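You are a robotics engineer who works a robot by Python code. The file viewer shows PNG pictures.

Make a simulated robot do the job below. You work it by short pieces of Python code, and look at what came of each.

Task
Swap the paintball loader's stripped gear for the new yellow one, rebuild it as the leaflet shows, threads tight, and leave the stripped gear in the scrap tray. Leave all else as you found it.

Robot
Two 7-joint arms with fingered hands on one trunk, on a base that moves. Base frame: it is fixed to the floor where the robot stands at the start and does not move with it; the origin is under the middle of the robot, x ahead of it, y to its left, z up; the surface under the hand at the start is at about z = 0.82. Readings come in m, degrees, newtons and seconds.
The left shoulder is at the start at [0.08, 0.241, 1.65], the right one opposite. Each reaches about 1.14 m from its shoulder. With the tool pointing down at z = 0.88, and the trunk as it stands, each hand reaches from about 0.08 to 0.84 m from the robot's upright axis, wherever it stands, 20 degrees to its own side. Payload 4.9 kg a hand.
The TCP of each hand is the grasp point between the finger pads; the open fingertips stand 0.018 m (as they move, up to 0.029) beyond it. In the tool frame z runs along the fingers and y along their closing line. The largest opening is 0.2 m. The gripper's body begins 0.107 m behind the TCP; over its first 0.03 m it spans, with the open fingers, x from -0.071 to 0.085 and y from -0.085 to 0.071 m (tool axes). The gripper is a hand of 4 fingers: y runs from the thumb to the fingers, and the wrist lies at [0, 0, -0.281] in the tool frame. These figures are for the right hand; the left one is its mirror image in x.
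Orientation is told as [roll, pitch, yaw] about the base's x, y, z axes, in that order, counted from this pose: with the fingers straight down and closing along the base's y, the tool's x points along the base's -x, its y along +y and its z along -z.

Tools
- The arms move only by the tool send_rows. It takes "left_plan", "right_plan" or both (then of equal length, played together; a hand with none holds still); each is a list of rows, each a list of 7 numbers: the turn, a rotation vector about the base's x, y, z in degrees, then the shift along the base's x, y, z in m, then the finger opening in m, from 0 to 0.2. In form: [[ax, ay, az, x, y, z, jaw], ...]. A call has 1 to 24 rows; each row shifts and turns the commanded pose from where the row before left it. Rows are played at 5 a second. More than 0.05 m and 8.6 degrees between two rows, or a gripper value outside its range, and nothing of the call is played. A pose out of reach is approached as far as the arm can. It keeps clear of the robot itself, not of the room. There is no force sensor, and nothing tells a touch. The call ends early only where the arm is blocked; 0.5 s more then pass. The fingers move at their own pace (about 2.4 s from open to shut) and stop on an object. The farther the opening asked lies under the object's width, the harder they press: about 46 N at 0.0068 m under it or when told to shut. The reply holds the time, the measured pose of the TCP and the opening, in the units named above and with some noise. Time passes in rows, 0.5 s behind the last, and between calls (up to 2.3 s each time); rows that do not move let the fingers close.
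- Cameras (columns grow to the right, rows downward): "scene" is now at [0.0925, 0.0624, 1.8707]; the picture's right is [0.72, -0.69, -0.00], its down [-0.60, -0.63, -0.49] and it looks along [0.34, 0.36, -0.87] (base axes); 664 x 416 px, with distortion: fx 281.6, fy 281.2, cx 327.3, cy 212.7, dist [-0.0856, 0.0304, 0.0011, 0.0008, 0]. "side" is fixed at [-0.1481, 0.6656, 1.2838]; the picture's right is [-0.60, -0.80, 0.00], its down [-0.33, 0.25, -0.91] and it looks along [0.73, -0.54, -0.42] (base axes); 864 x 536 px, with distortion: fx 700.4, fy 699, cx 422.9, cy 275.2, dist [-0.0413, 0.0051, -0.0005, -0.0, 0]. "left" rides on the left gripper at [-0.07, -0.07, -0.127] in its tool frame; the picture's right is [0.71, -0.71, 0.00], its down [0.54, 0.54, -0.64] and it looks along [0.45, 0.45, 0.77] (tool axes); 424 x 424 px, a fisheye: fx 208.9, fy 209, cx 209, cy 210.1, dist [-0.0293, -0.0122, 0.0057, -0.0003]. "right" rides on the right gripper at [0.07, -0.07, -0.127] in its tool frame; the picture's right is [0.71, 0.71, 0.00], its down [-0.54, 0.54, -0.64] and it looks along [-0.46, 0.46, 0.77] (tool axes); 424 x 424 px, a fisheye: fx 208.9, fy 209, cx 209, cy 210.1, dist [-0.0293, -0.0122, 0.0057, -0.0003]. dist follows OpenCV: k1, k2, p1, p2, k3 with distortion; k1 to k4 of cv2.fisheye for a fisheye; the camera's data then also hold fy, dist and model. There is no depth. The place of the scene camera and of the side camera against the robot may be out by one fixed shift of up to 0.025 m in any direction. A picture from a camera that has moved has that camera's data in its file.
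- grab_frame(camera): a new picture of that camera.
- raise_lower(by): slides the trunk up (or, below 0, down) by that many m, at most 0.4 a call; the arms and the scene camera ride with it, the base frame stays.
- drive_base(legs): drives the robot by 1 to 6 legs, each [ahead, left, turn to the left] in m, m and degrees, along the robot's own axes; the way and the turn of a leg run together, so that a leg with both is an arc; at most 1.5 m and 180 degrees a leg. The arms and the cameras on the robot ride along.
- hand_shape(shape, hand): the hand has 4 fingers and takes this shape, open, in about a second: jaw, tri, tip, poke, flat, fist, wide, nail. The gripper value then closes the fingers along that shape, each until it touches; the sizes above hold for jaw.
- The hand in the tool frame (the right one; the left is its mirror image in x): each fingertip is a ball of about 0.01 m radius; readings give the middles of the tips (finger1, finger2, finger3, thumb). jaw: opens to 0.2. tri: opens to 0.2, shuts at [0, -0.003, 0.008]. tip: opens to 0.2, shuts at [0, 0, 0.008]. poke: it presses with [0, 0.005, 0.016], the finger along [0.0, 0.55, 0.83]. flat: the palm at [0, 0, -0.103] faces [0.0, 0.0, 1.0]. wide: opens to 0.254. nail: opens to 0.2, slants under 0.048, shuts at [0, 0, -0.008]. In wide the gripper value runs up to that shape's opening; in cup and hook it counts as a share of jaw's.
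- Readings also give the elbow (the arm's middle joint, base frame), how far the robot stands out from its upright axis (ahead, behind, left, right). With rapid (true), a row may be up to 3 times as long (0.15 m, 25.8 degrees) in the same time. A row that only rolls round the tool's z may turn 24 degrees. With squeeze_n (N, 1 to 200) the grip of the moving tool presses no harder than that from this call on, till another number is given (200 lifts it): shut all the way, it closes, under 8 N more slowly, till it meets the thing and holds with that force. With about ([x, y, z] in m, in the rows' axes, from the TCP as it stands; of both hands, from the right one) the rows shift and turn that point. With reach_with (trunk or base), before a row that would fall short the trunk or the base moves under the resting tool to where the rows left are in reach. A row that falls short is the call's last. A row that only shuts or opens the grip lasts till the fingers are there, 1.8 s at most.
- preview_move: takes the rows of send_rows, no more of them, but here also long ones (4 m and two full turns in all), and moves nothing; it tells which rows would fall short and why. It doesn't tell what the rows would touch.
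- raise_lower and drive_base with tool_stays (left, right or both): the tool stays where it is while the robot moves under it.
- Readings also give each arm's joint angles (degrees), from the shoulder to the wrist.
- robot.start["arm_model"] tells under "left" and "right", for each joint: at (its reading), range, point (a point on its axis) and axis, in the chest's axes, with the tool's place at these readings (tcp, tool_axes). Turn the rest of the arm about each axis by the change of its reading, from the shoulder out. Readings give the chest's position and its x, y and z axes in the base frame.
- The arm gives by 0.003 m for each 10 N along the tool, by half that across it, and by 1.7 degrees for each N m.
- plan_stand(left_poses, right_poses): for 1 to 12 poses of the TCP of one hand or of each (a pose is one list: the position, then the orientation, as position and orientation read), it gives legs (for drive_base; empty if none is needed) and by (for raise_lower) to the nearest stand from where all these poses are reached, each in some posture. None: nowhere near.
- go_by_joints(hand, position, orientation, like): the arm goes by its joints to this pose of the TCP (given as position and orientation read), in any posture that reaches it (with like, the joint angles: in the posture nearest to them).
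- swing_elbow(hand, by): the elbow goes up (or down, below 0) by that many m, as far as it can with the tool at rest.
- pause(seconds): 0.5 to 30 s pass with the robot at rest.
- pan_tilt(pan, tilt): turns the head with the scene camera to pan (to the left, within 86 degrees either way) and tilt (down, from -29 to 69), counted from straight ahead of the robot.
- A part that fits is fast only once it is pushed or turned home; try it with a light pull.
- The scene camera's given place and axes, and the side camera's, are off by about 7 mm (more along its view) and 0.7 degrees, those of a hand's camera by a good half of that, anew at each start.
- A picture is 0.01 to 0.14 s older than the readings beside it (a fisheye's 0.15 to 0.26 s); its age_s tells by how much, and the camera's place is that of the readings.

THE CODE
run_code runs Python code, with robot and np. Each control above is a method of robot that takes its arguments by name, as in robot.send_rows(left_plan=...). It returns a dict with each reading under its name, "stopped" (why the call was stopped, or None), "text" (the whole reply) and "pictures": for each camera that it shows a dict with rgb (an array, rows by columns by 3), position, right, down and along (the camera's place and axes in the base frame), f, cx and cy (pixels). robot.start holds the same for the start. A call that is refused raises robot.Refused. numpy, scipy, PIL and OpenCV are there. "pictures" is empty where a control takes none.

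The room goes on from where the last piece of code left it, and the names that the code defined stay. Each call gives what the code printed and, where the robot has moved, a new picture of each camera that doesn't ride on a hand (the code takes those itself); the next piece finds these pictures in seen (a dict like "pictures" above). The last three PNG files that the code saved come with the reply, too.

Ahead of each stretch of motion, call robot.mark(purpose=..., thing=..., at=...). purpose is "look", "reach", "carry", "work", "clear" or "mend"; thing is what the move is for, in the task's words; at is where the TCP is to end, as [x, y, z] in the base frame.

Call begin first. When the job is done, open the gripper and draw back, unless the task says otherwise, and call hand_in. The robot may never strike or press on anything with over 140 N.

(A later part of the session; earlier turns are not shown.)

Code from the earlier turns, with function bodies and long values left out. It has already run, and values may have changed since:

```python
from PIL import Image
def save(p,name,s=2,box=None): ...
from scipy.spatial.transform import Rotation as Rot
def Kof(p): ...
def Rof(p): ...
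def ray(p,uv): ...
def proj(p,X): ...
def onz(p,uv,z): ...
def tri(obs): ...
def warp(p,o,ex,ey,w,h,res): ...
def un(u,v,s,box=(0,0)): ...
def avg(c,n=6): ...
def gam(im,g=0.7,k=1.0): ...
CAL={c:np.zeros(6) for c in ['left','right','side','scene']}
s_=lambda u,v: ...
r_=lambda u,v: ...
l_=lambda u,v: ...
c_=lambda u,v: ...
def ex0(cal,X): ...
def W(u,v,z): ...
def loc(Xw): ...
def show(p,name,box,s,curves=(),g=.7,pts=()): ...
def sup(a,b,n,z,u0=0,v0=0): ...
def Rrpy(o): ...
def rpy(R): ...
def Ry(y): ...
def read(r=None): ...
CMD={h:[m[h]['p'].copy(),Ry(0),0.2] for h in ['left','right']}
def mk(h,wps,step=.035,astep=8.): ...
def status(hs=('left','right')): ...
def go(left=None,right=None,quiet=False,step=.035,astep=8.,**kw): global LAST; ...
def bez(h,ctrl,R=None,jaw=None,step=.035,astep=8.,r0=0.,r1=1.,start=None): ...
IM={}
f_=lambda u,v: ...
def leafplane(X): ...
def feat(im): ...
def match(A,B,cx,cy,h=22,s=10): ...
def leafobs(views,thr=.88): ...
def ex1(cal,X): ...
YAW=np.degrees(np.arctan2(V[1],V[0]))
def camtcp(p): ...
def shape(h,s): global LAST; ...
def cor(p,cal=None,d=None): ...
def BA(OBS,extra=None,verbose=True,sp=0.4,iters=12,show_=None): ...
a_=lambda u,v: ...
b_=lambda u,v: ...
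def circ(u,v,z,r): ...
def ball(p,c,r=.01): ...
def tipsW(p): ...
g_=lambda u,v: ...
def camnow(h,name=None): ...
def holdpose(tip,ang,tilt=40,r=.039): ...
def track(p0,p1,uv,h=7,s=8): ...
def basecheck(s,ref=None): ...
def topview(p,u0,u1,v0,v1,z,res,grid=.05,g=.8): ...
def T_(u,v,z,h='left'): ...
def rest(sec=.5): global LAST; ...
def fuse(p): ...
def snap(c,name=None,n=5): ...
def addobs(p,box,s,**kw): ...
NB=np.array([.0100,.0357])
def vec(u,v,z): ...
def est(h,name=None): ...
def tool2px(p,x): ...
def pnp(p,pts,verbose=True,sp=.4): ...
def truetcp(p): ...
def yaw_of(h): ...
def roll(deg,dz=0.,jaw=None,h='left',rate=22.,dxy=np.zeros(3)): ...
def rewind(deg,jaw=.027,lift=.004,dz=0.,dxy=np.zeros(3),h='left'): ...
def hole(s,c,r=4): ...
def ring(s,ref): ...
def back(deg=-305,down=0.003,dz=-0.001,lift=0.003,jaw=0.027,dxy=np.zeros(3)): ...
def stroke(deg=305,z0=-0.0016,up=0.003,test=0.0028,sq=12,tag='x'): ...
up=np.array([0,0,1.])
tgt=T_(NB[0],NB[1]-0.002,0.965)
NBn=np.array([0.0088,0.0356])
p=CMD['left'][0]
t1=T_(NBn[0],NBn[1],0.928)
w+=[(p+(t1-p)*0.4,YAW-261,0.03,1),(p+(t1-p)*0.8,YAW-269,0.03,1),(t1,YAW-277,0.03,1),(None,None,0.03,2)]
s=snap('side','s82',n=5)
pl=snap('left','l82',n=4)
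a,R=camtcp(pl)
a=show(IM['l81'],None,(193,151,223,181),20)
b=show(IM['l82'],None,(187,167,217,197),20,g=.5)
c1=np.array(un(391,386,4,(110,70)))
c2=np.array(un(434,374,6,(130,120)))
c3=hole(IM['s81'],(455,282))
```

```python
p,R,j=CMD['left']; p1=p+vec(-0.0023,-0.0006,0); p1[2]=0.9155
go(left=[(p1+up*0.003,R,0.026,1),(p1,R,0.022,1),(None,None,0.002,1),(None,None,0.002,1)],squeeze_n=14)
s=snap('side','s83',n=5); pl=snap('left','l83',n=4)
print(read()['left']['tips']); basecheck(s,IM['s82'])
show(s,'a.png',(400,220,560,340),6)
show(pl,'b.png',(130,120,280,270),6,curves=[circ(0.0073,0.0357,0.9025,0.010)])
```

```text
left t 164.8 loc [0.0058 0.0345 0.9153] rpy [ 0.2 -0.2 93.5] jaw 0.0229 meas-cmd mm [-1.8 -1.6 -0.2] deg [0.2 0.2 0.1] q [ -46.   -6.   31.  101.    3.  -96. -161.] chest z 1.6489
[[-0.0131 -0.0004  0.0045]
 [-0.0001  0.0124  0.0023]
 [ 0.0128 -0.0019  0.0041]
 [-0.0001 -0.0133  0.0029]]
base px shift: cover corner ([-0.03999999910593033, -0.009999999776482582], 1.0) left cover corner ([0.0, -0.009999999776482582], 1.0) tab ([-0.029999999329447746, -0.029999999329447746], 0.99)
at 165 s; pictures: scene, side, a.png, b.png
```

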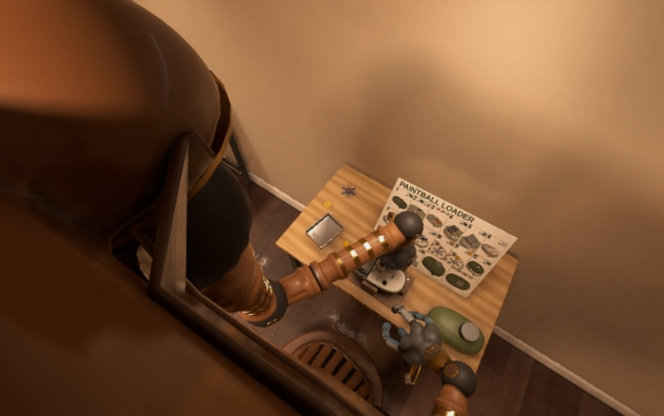

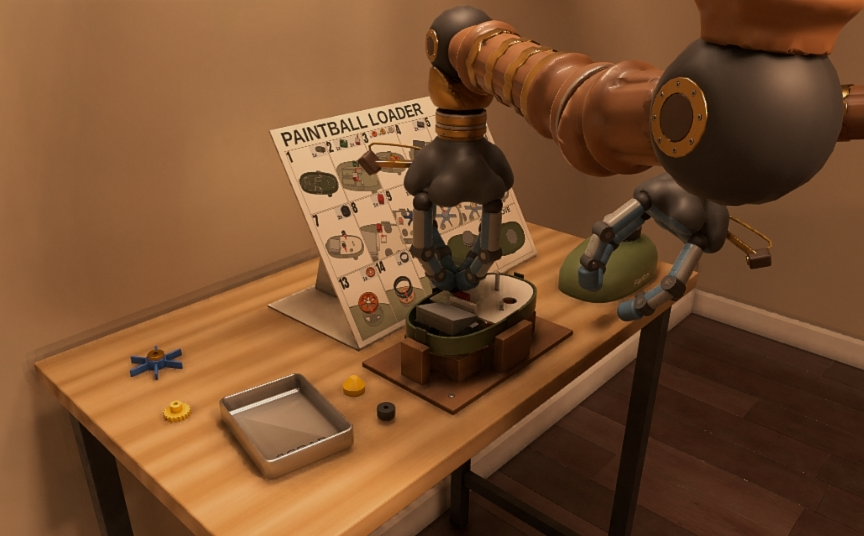

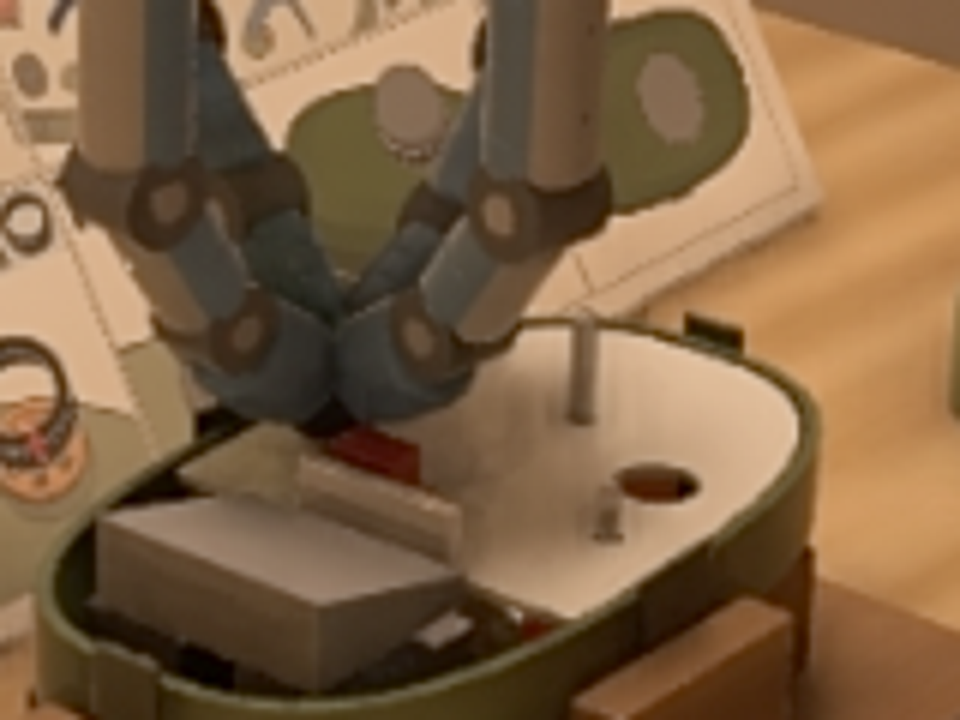

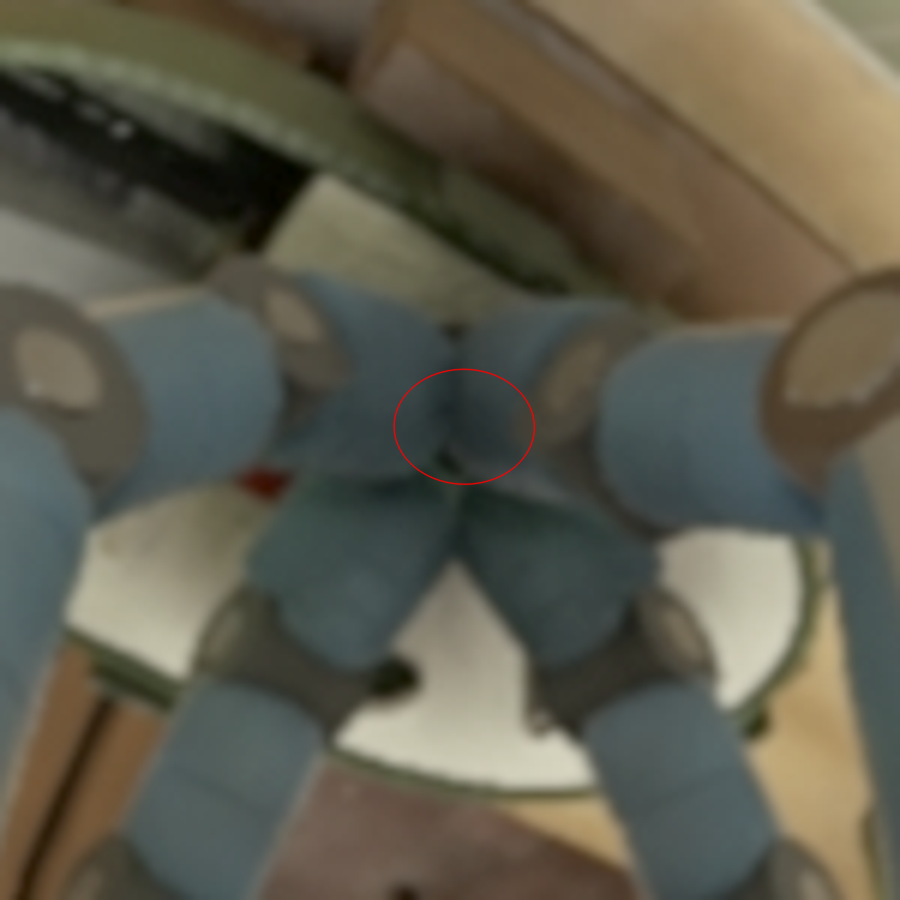

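```python
robot.mark(purpose='work',thing='back thumb nut',at=list(W(0.0073,0.0357,0.914)))
p,R,j=CMD['left']; p1=p+vec(0.0007,0.0002,-0.0035)
go(left=[(p1,R,None,1)])
print(read()['left']['tips']); s=snap('side','s84',n=5); basecheck(s,IM['s82'])
go(left=roll(305,dz=0.0006,rate=23.5))
s=snap('side','s85',n=5); pl=snap('left','l85',n=4)
print(read()['left']['tips']); basecheck(s,IM['s82'])
show(s,'a.png',(400,220,560,340),6)
show(pl,'b.png',(130,120,280,270),6,curves=[circ(0.0073,0.0357,0.9025,0.010)])
```

```text
left t 165.3 loc [0.006  0.0347 0.9153] rpy [ 0.2 -0.3 93.5] jaw 0.0222 meas-cmd mm [-1.8 -1.2  3.3] deg [0.3 0.2 0.1] q [ -46.   -6.   31.  101.    3.  -96. -161.] chest z 1.6488
[[-0.0131 -0.0004  0.0045]
 [-0.0002  0.0123  0.0048]
 [ 0.0132  0.0004  0.0044]
 [ 0.     -0.0114  0.0036]]
base px shift: cover corner ([0.05000000074505806, -0.05999999865889549], 1.0) left cover corner ([0.009999999776482582, -0.029999999329447746], 1.0) tab ([-0.09000000357627869, -0.05000000074505806], 0.99)
left t 168.7 loc [0.0054 0.0346 0.9174] rpy [ 0.1 -0.2 38.6] jaw 0.0222 meas-cmd mm [-2.1 -0.6  4.8] deg [ 0.2 -0.1  0.2] q [-26.  -6.  13. 101.   1. -95. 142.] chest z 1.6495
[[-0.0135  0.0009  0.0043]
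 [ 0.002   0.0118  0.0034]
 [ 0.013  -0.0014  0.0047]
 [ 0.     -0.0114  0.0036]]
base px shift: cover corner ([-0.3400000035762787, -0.1899999976158142], 0.99) left cover corner ([-0.0, -0.07000000029802322], 0.99) tab ([0.029999999329447746, -0.14000000059604645], 0.99)
at 169 s; pictures: scene, side, a.png, b.png
```

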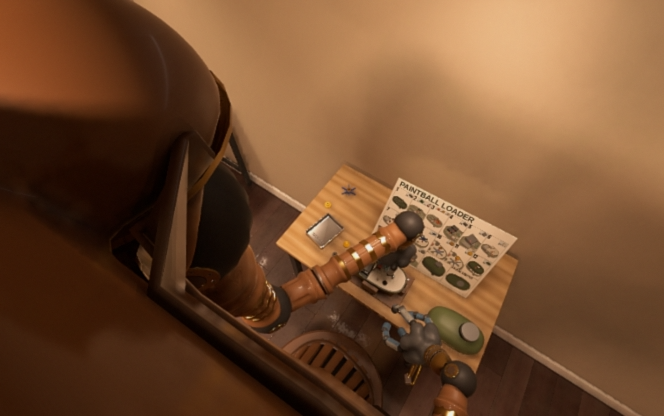

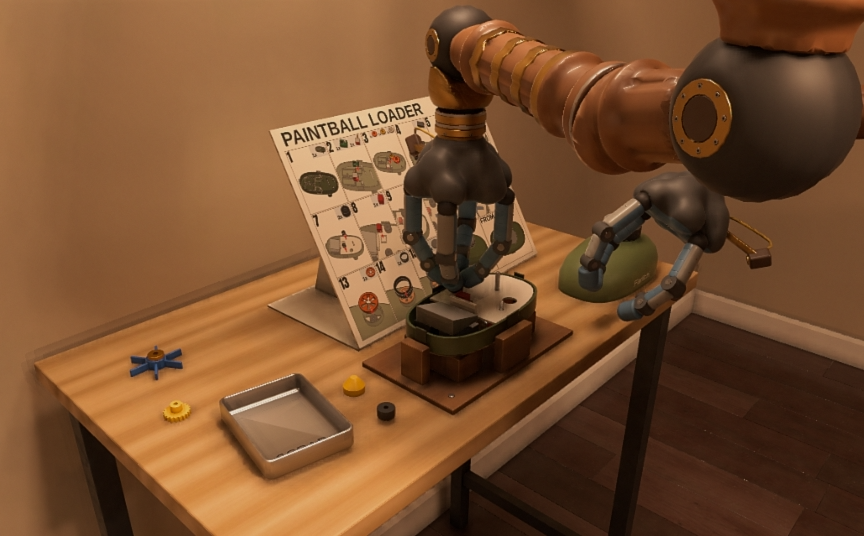

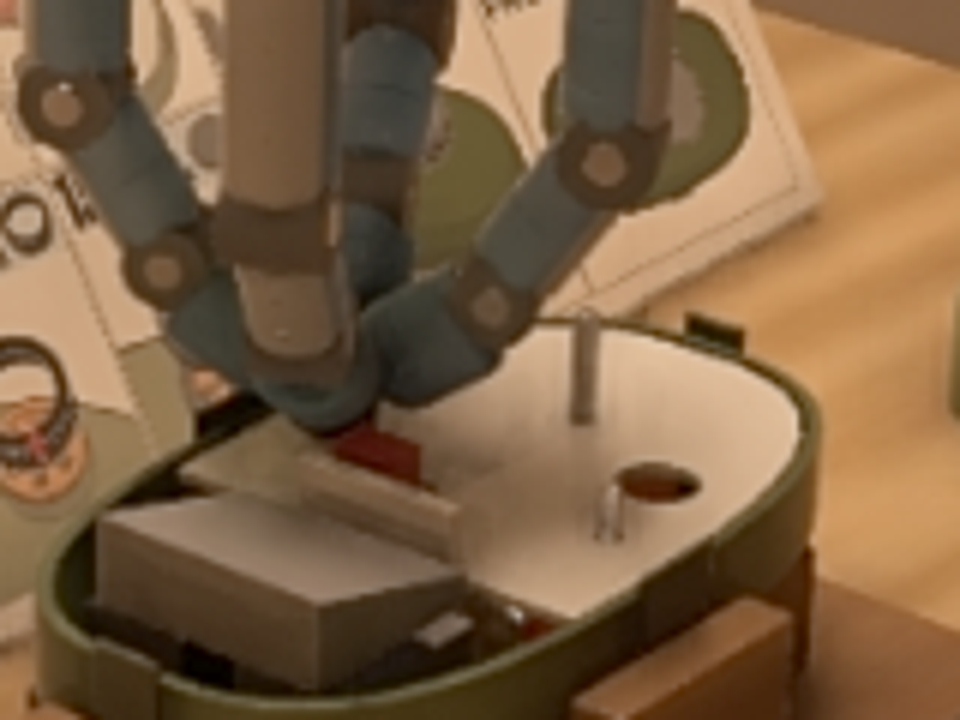

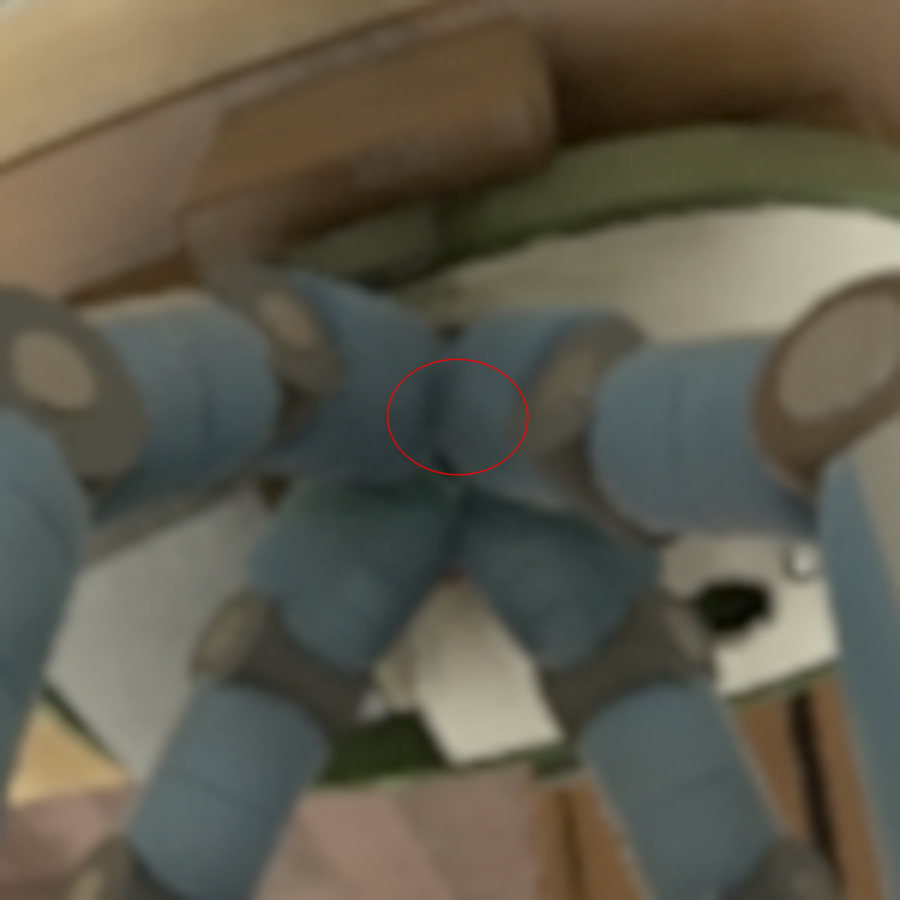

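```python
def back2(deg=-305,lift=0.008,jaw=0.03,end=0.004,dxy=np.zeros(3)):
    p,R,j=CMD['left']; sg=np.sign(deg); rz=lambda a:Rot.from_rotvec([0,0,a],degrees=True).as_matrix()@R
    pu=p+up*lift; mid=abs(deg)-16; n=int(np.ceil(mid/23.5)); out=[(p+up*lift*0.5,R,jaw,1),(pu,rz(8*sg),jaw,1)]
    for i in range(1,n+1): out.append((pu,rz(sg*(8+mid*i/n)),jaw,1))
    return go(left=out+[(p+up*end+dxy,rz(deg),jaw,1)])
back2(dxy=vec(0.0008,0.0005,0),end=0.0035)
s=snap('side','s86',n=6); pl=snap('left','l86',n=4)
print(read()['left']['tips']); basecheck(s,IM['s82'])
print(hole(s,(455,281)),hole(IM['s82'],(455,282)),hole(IM['s81'],(455,282)))
a=show(IM['s82'],None,(435,262,485,302),12); b=show(s,None,(435,262,485,302),12); Image.fromarray(np.hstack([a,b])).save('a.png')
show(pl,'b.png',(130,120,280,270),6,curves=[circ(0.0073,0.0357,0.9025,0.010)])
```

```text
left t 172.5 loc [0.01   0.0357 0.9179] rpy [ 0.2 -0.1 93.3] jaw 0.0301 meas-cmd mm [-0.7 -4.2  1.8] deg [ 0.1  0.2 -0.1] q [ -44.   -6.   29.  100.    3.  -96. -162.] chest z 1.6508
[[-0.0246 -0.0008  0.008 ]
 [-0.0004  0.0241  0.0089]
 [ 0.0247  0.0002  0.0079]
 [ 0.     -0.0247  0.0083]]
base px shift: cover corner ([-0.23999999463558197, -0.17000000178813934], 1.0) left cover corner ([0.019999999552965164, -0.12999999523162842], 0.99) tab ([-0.10000000149011612, -0.07999999821186066], 0.99)
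[454.5923 281.1731] [454.6542 281.6203] [454.9103 281.7615]
at 172 s; pictures: scene, side, a.png, b.png
```

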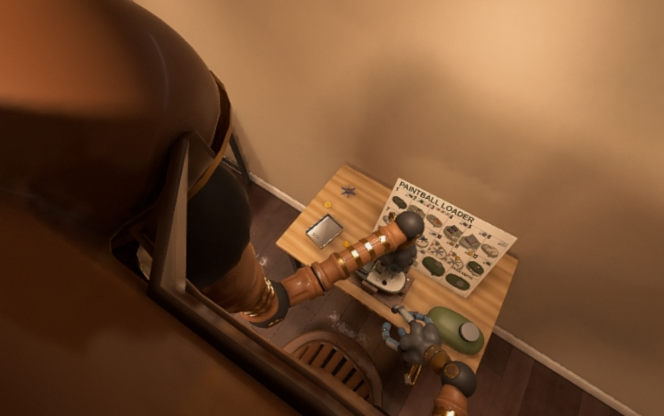

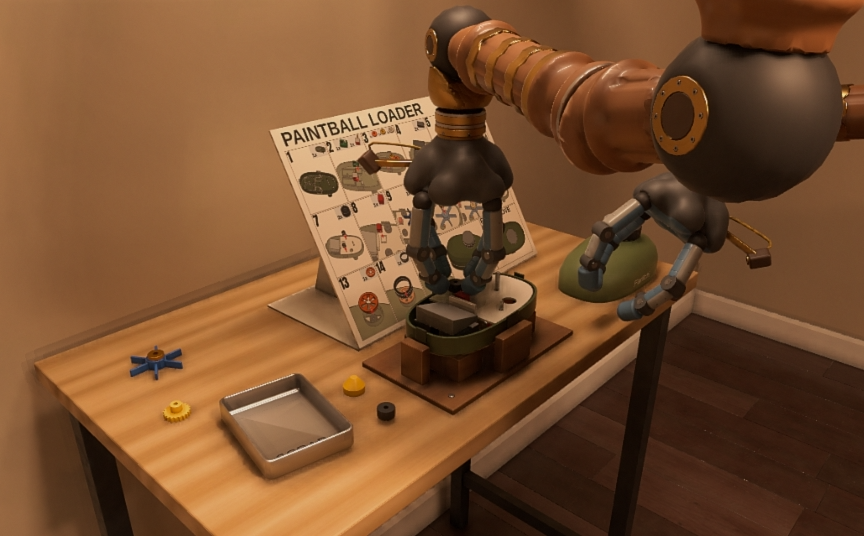

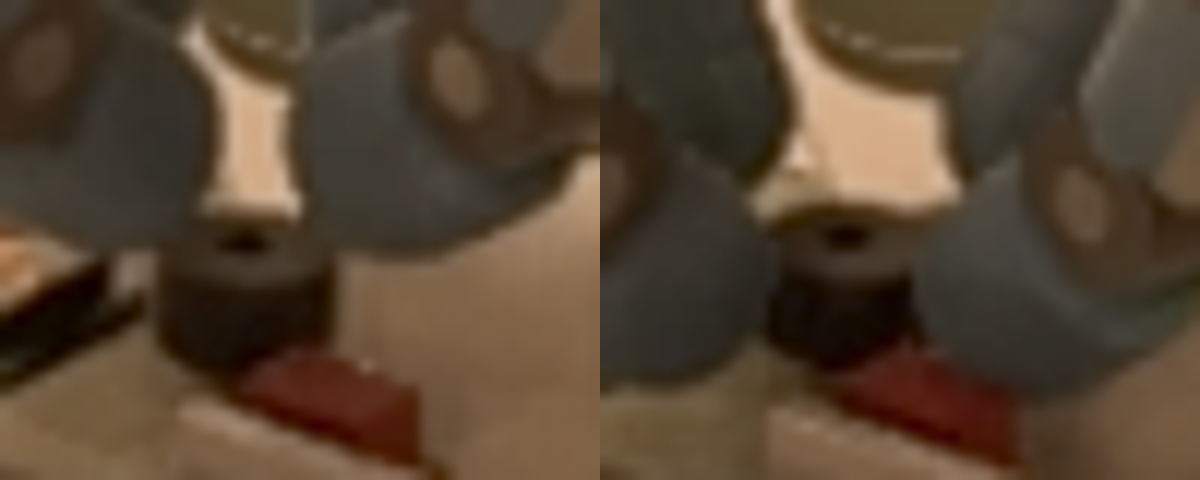

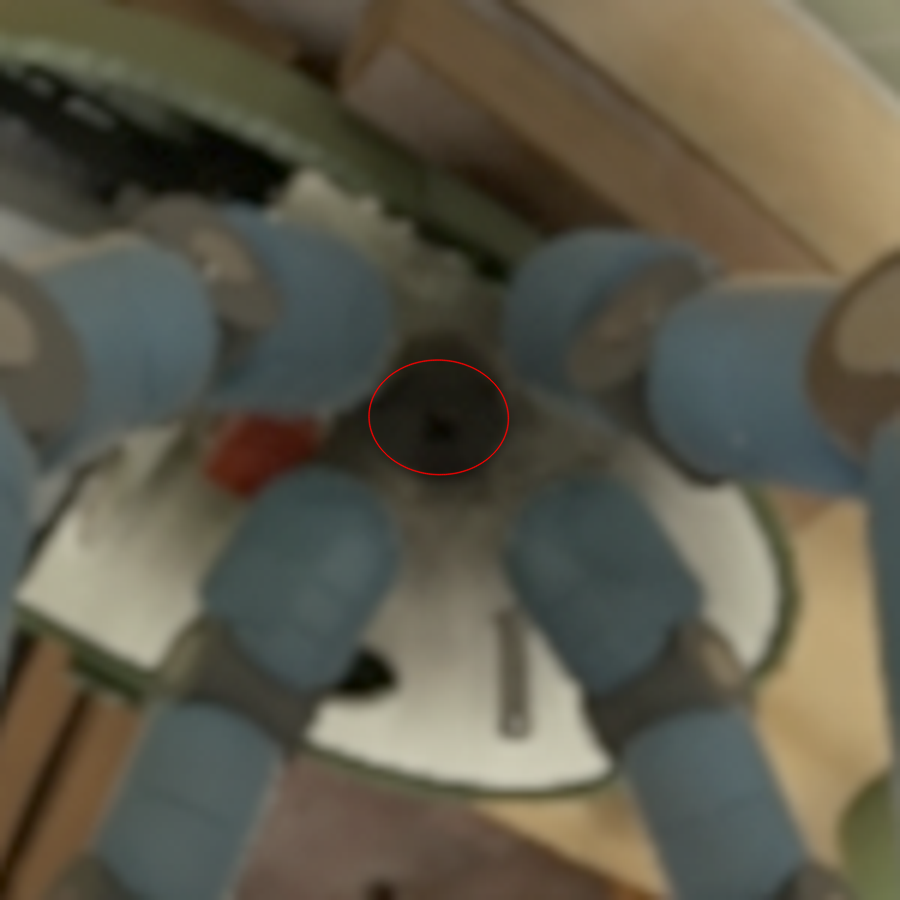

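```python
def chuck(deg=305,press=0.003,dz=0.0006,sq=14,dxy=np.zeros(3)):
    p,R,j=CMD['left']; p1=p+dxy-up*press
    go(left=[(p+dxy,R,0.016,1),(None,None,0.002,1),(p1,None,0.002,1)],squeeze_n=sq,quiet=True)
    t=read()['left']['tips']; r=np.linalg.norm(t[:,:2],axis=1); print('tips r',r.round(4),'z',t[:,2]); status(['left'])
    go(left=roll(deg,dz=dz,rate=23.5),quiet=True)
    t=read()['left']['tips']; print(' after',t[:,:2].round(4).tolist()); status(['left'])
    if np.abs([t[0,1],t[1,0],t[2,1],t[3,0]]).max()>0.004: raise RuntimeError('slid')
for i in range(3):
    chuck(dxy=vec(-0.0005,0,0) if i==0 else np.zeros(3))
    back2(end=0.003)
    s=snap('side','s87_%d'%i,n=6); basecheck(s,IM['s82']); print('HOLE',hole(s,(455,280.7-0.4*i)))
pl=snap('left','l87',n=4)
a=show(IM['s86'],None,(435,262,485,302),12); b=show(s,None,(435,262,485,302),12); Image.fromarray(np.hstack([a,b])).save('a.png')
show(pl,'b.png',(130,120,280,270),6,curves=[circ(0.0073,0.0357,0.9045,0.010)])
```

```text
tips r [0.0142 0.0139 0.0137 0.0122] z [0.0047 0.0043 0.003  0.0052]
left t 174.0 loc [0.0076 0.0358 0.9173] rpy [ 0.3 -0.4 93.6] jaw 0.0199 meas-cmd mm [-1.  -2.4  4.2] deg [0.4 0.3 0.2] q [ -44.   -6.   29.  100.    3.  -96. -162.] chest z 1.6499
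 after [[-0.0141, -0.0014], [0.0, 0.0131], [0.013, -0.0006], [-0.0005, -0.0107]]
left t 177.5 loc [0.0063 0.0354 0.919 ] rpy [ 0.   0.1 38.4] jaw 0.0184 meas-cmd mm [-1.6 -1.1  5.3] deg [-0.1  0.1 -0. ] q [-23.  -5.  11. 101.   1. -96. 141.] chest z 1.6497
left t 181.3 loc [0.007  0.0367 0.9169] rpy [ 0.2  0.2 93.4] jaw 0.0301 meas-cmd mm [-0.2 -1.6  0.2] deg [-0.2  0.2 -0. ] q [ -46.   -6.   31.  101.    3.  -95. -162.] chest z 1.6498
base px shift: cover corner ([-0.2199999988079071, -0.1599999964237213], 1.0) left cover corner ([0.009999999776482582, -0.1599999964237213], 0.99) tab ([-0.009999999776482582, -0.18000000715255737], 0.98)
HOLE [454.249  280.7469]
tips r [0.0123 0.0136 0.0129 0.0122] z [0.0046 0.0047 0.0049 0.0051]
left t 183.1 loc [0.0062 0.0353 0.9188] rpy [ 0.   0.2 93.8] jaw 0.0174 meas-cmd mm [-1.7 -1.1  5.1] deg [-0.2 -0.   0.4] q [ -46.   -6.   31.  101.    3.  -95. -161.] chest z 1.6493
 after [[-0.0127, -0.0022], [-0.0031, 0.012], [0.0134, 0.002], [0.0, -0.011]]
left t 186.6 loc [0.0069 0.0363 0.9192] rpy [ 0.2  0.  38.6] jaw 0.0181 meas-cmd mm [-0.6 -1.6  4.9] deg [0.2 0.1 0.2] q [-26.  -5.  13. 101.   1. -96. 142.] chest z 1.6492
left t 190.4 loc [0.0075 0.0361 0.917 ] rpy [ 0.1 -0.2 93.5] jaw 0.0298 meas-cmd mm [-0.7 -2.2 -0.3] deg [0.2 0.1 0.1] q [ -44.   -6.   29.  101.    3.  -95. -161.] chest z 1.6483
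base px shift: cover corner ([-0.2800000011920929, -0.17000000178813934], 1.0) left cover corner ([0.029999999329447746, -0.14000000059604645], 0.99) tab ([-0.029999999329447746, -0.20000000298023224], 0.97)
HOLE [454.8204 280.243 ]
tips r [0.0129 0.0136 0.0125 0.0127] z [0.0052 0.0041 0.0038 0.0047]
left t 192.1 loc [0.0087 0.0356 0.9189] rpy [-0.1 -0.2 93.7] jaw 0.0188 meas-cmd mm [-1.  -3.5  4.6] deg [ 0.2 -0.1  0.3] q [ -44.   -6.   29.  101.    3.  -96. -161.] chest z 1.6489
 after [[-0.0129, 0.0001], [0.0012, 0.0126], [0.013, -0.0005], [0.0, -0.0116]]
left t 195.6 loc [0.0071 0.0361 0.9185] rpy [ 0.5 -0.1 38.6] jaw 0.0188 meas-cmd mm [-0.8 -1.8  3.6] deg [0.5 0.2 0.2] q [-23.  -5.  10. 101.   1. -96. 141.] chest z 1.6481
left t 199.4 loc [0.0069 0.0363 0.9166] rpy [ 0.  -0.2 93.4] jaw 0.0296 meas-cmd mm [-0.6 -1.6 -1.3] deg [ 0.2  0.  -0. ] q [ -46.   -6.   31.  101.    3.  -95. -161.] chest z 1.6496
base px shift: cover corner ([-0.3499999940395355, -0.20000000298023224], 1.0) left cover corner ([0.029999999329447746, -0.15000000596046448], 0.99) tab ([-0.2199999988079071, -0.10000000149011612], 0.99)
HOLE [454.8906 279.6016]
at 199 s; pictures: scene, side, a.png, b.png
```

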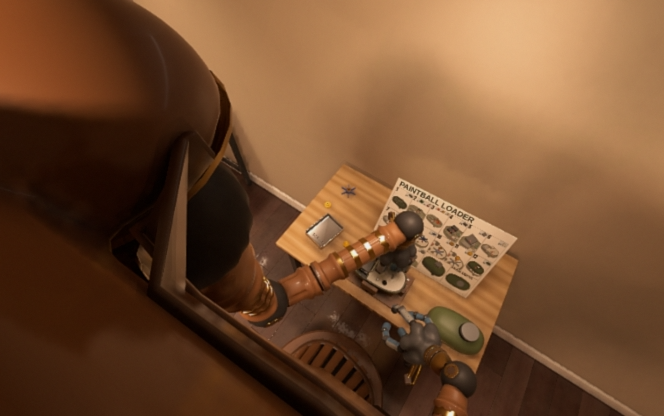

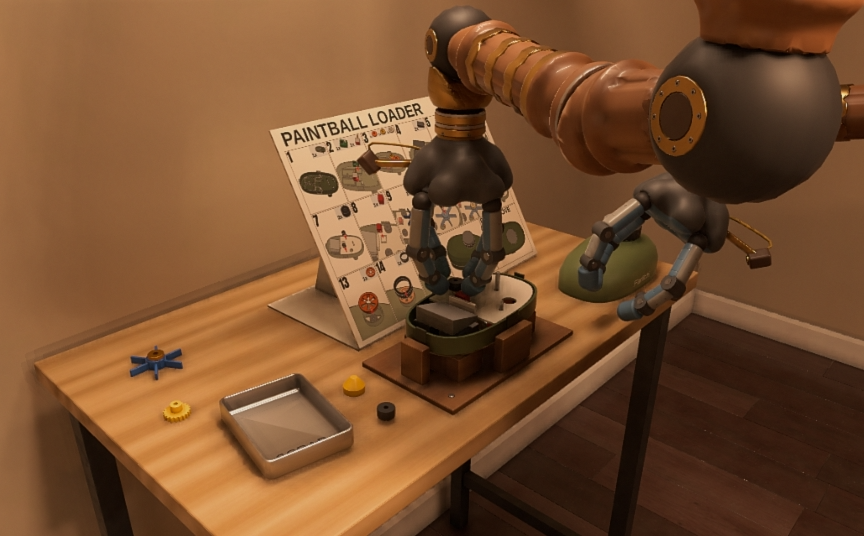

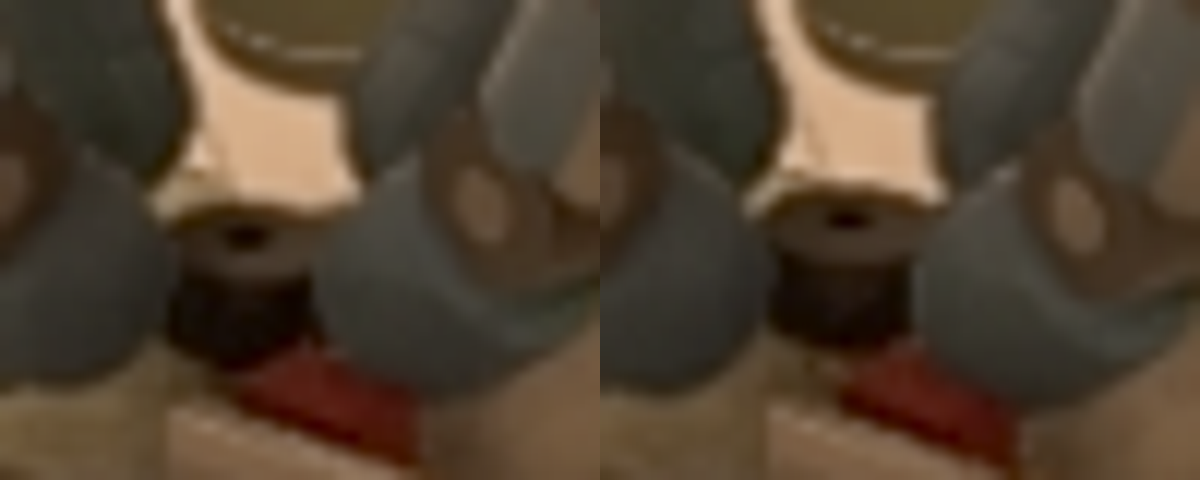

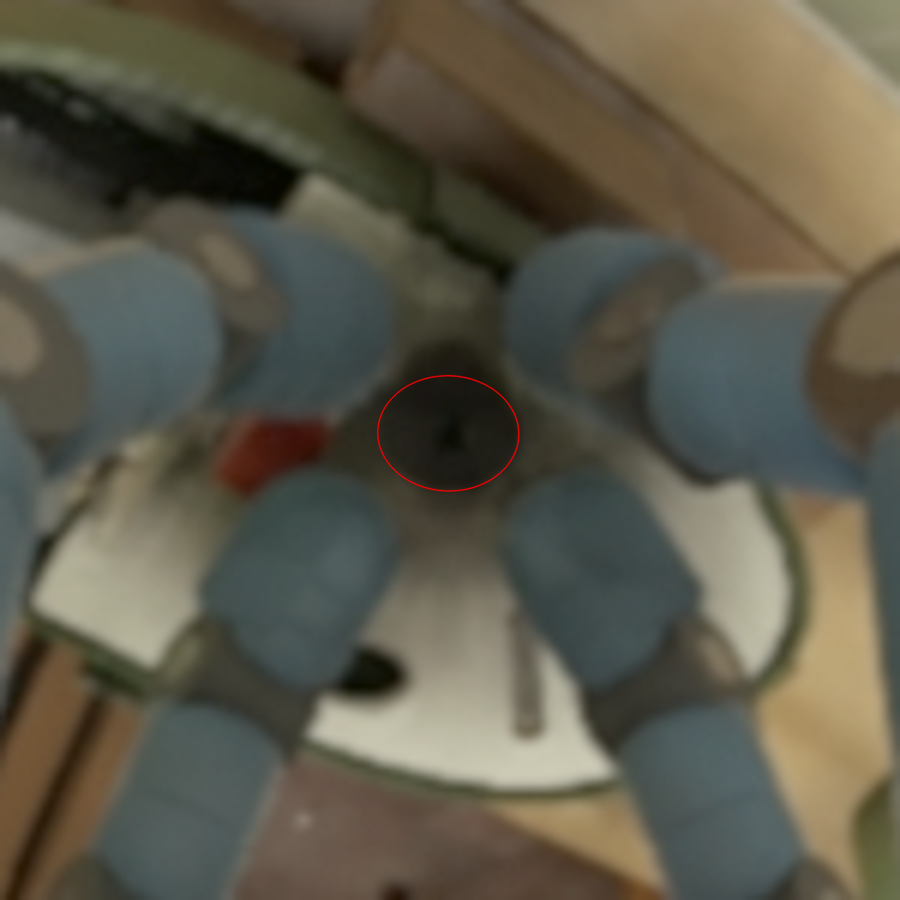

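```python
chuck(deg=282,press=0.002)
p,R,j=CMD['left']; p1=p.copy(); p1[2]=0.9098
go(left=[(p+up*0.002,R,0.03,1),(p+up*0.001,R,0.03,1),(p1,R,0.028,1)],quiet=True)
s=snap('side','s88',n=6); print('HOLE',hole(s,(455,279.2))); pl=snap('left','l88',n=4); status(['left'])
show(pl,'b.png',(130,120,280,270),6,curves=[circ(0.0073,0.0357,0.9055,0.010)])
go(left=[(None,None,0.020,1),(None,None,0.008,1),(None,None,0.008,1)],squeeze_n=12)
t=read()['left']['tips']; r=np.linalg.norm(t[:,:2],axis=1); print('tips r',r.round(4),'z',t[:,2])
s0=snap('side','s89',n=5); basecheck(s0,IM['s82'])
if r.mean()>0.0155:
    p,R,j=CMD['left']; go(left=[(p+up*0.003,R,None,1),(p+up*0.0065,R,None,1)])
    s=snap('side','s90',n=5); basecheck(s,IM['s82']); print(read()['left']['tips'])
show(s,'a.png',(400,220,560,340),6)
```

```text
tips r [0.0139 0.0113 0.0133 0.0115] z [0.0053 0.0052 0.0053 0.004 ]
left t 201.1 loc [0.0073 0.0348 0.9192] rpy [-0.3  0.  93.7] jaw 0.0182 meas-cmd mm [-2.  -2.2  3.3] deg [ 0.  -0.3  0.3] q [ -46.   -6.   31.  101.    3.  -95. -161.] chest z 1.6491
 after [[-0.013, 0.001], [0.0011, 0.0121], [0.0133, -0.0004], [0.0, -0.0099]]
left t 204.3 loc [0.0067 0.0369 0.9197] rpy [ 0.1  0.3 15.1] jaw 0.0166 meas-cmd mm [-0.  -1.3  3.2] deg [ 0.   0.3 -0.3] q [-27.  -5.  15. 101.   1. -96. 118.] chest z 1.6489
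HOLE [455.2791 279.4038]
left t 205.4 loc [0.01   0.0377 0.912 ] rpy [-0.2 -0.3 15.3] jaw 0.0289 meas-cmd mm [ 1.3 -4.4  2.2] deg [-0.1 -0.3 -0.1] q [-27.  -5.  14. 100.   1. -94. 118.] chest z 1.6496
left t 206.7 loc [0.0081 0.0359 0.9087] rpy [ 0.1  0.1 15.2] jaw 0.0232 meas-cmd mm [-0.8 -2.8 -1.1] deg [ 0.1  0.1 -0.2] q [-27.  -5.  14. 100.   1. -94. 118.] chest z 1.6495
tips r [0.0159 0.0163 0.0176 0.0169] z [0.0053 0.0063 0.0067 0.0055]
base px shift: cover corner ([-0.47999998927116394, -0.1899999976158142], 0.99) left cover corner ([-0.0, -0.07000000029802322], 0.99) tab ([-0.11999999731779099, 0.019999999552965164], 0.98)
left t 207.5 loc [0.0088 0.0364 0.9141] rpy [ 0.2  0.2 15.3] jaw 0.0226 meas-cmd mm [-0.2 -3.4 -2.2] deg [ 0.1  0.2 -0.1] q [-27.  -5.  14. 100.   1. -95. 118.] chest z 1.6495
base px shift: cover corner ([-0.36000001430511475, -0.15000000596046448], 0.99) left cover corner ([-0.03999999910593033, -0.09000000357627869], 0.99) tab ([-0.14000000059604645, 0.029999999329447746], 0.99)
[[-0.0159  0.      0.0053]
 [-0.0011  0.0163  0.0063]
 [ 0.0175 -0.0014  0.0067]
 [ 0.     -0.0169  0.0055]]
at 207 s; pictures: scene, side, b.png, a.png
```

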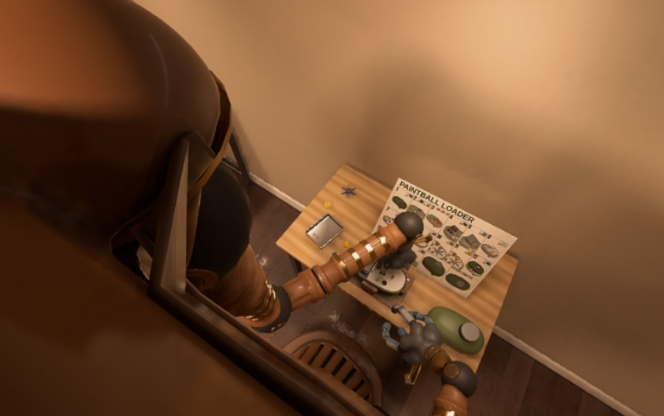

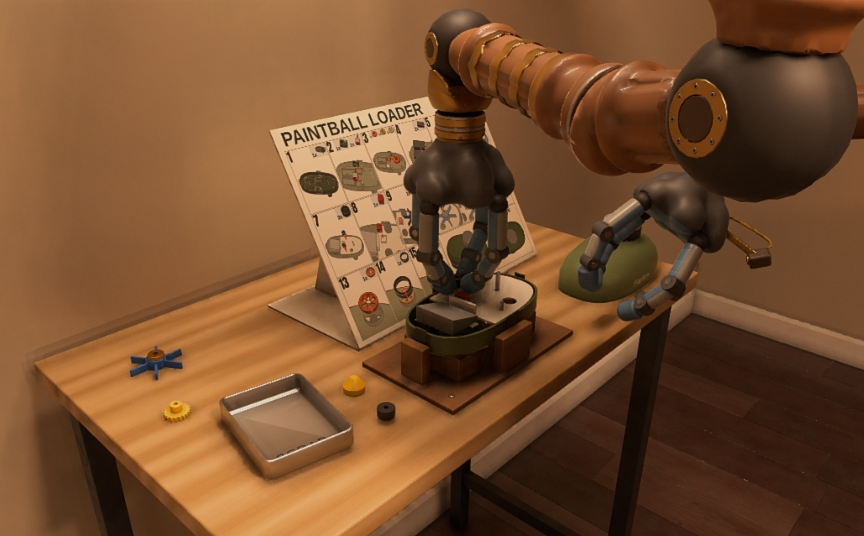

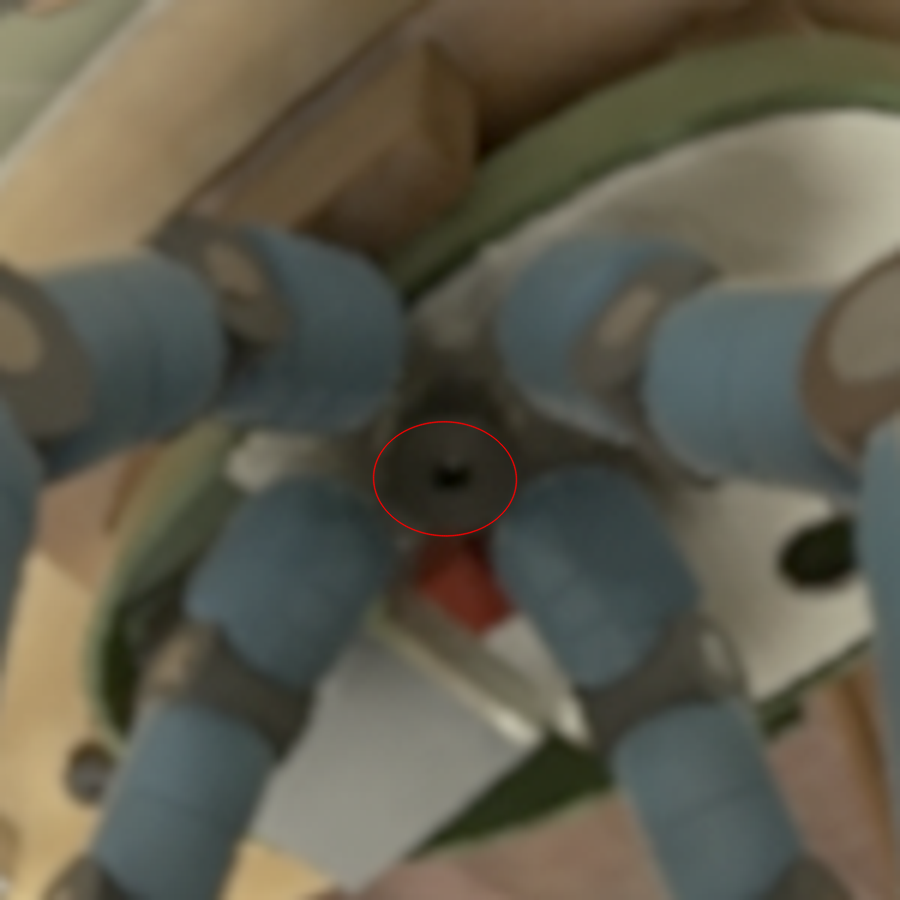

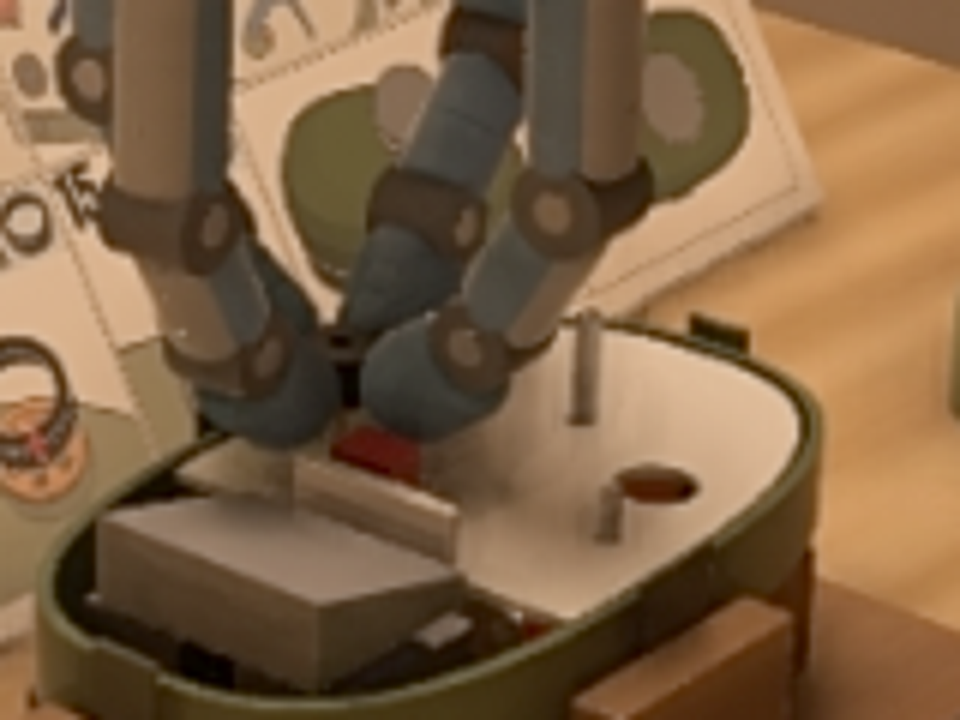

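```python
BACK_FREE=[CMD['left'][0].copy(),CMD['left'][1].copy()]
NB_PARK=T_(-0.182,-0.078,0.842); NB_PARK[2]=0.8418
robot.mark(purpose='carry',thing='back thumb nut',at=list(NB_PARK))
p,R,j=CMD['left']
go(left=[(p+up*0.008,R,None,1),(p+up*0.02,R,None,1)],quiet=True)
s=snap('side','s91',n=6); pl=snap('left','l91',n=4)
w=bez('left',[T_(-0.06,0.0,0.96),T_(-0.19,-0.078,0.975),T_(-0.183,-0.078,0.92),NB_PARK+up*0.010],YAW-45,None,r1=0.75)
go(left=w+[(NB_PARK+up*0.003,None,None,1),(NB_PARK,None,None,1)])
s=snap('side','s92',n=6); pl=snap('left','l92',n=4); sc=snap('scene','c92',n=6)
print(read()['left']['tips'])
show(IM['l91'],'a.png',(110,110,330,300),5)
show(s,'b.png',(390,250,560,380),7)
```

```text
left t 211.2 loc [-0.1818 -0.078   0.8407] rpy [  0.    0.1 -34.5] jaw 0.0226 meas-cmd mm [-1.1 -2.4 -1.1] deg [0.1 0.1 0.1] q [-31. -27.  27. 104.  12. -80.  60.] chest z 1.6488
[[-0.0171  0.      0.0055]
 [-0.0011  0.0163  0.0063]
 [ 0.0175 -0.0014  0.0067]
 [ 0.     -0.0169  0.0055]]
at 211 s; pictures: scene, side, a.png, b.png
```

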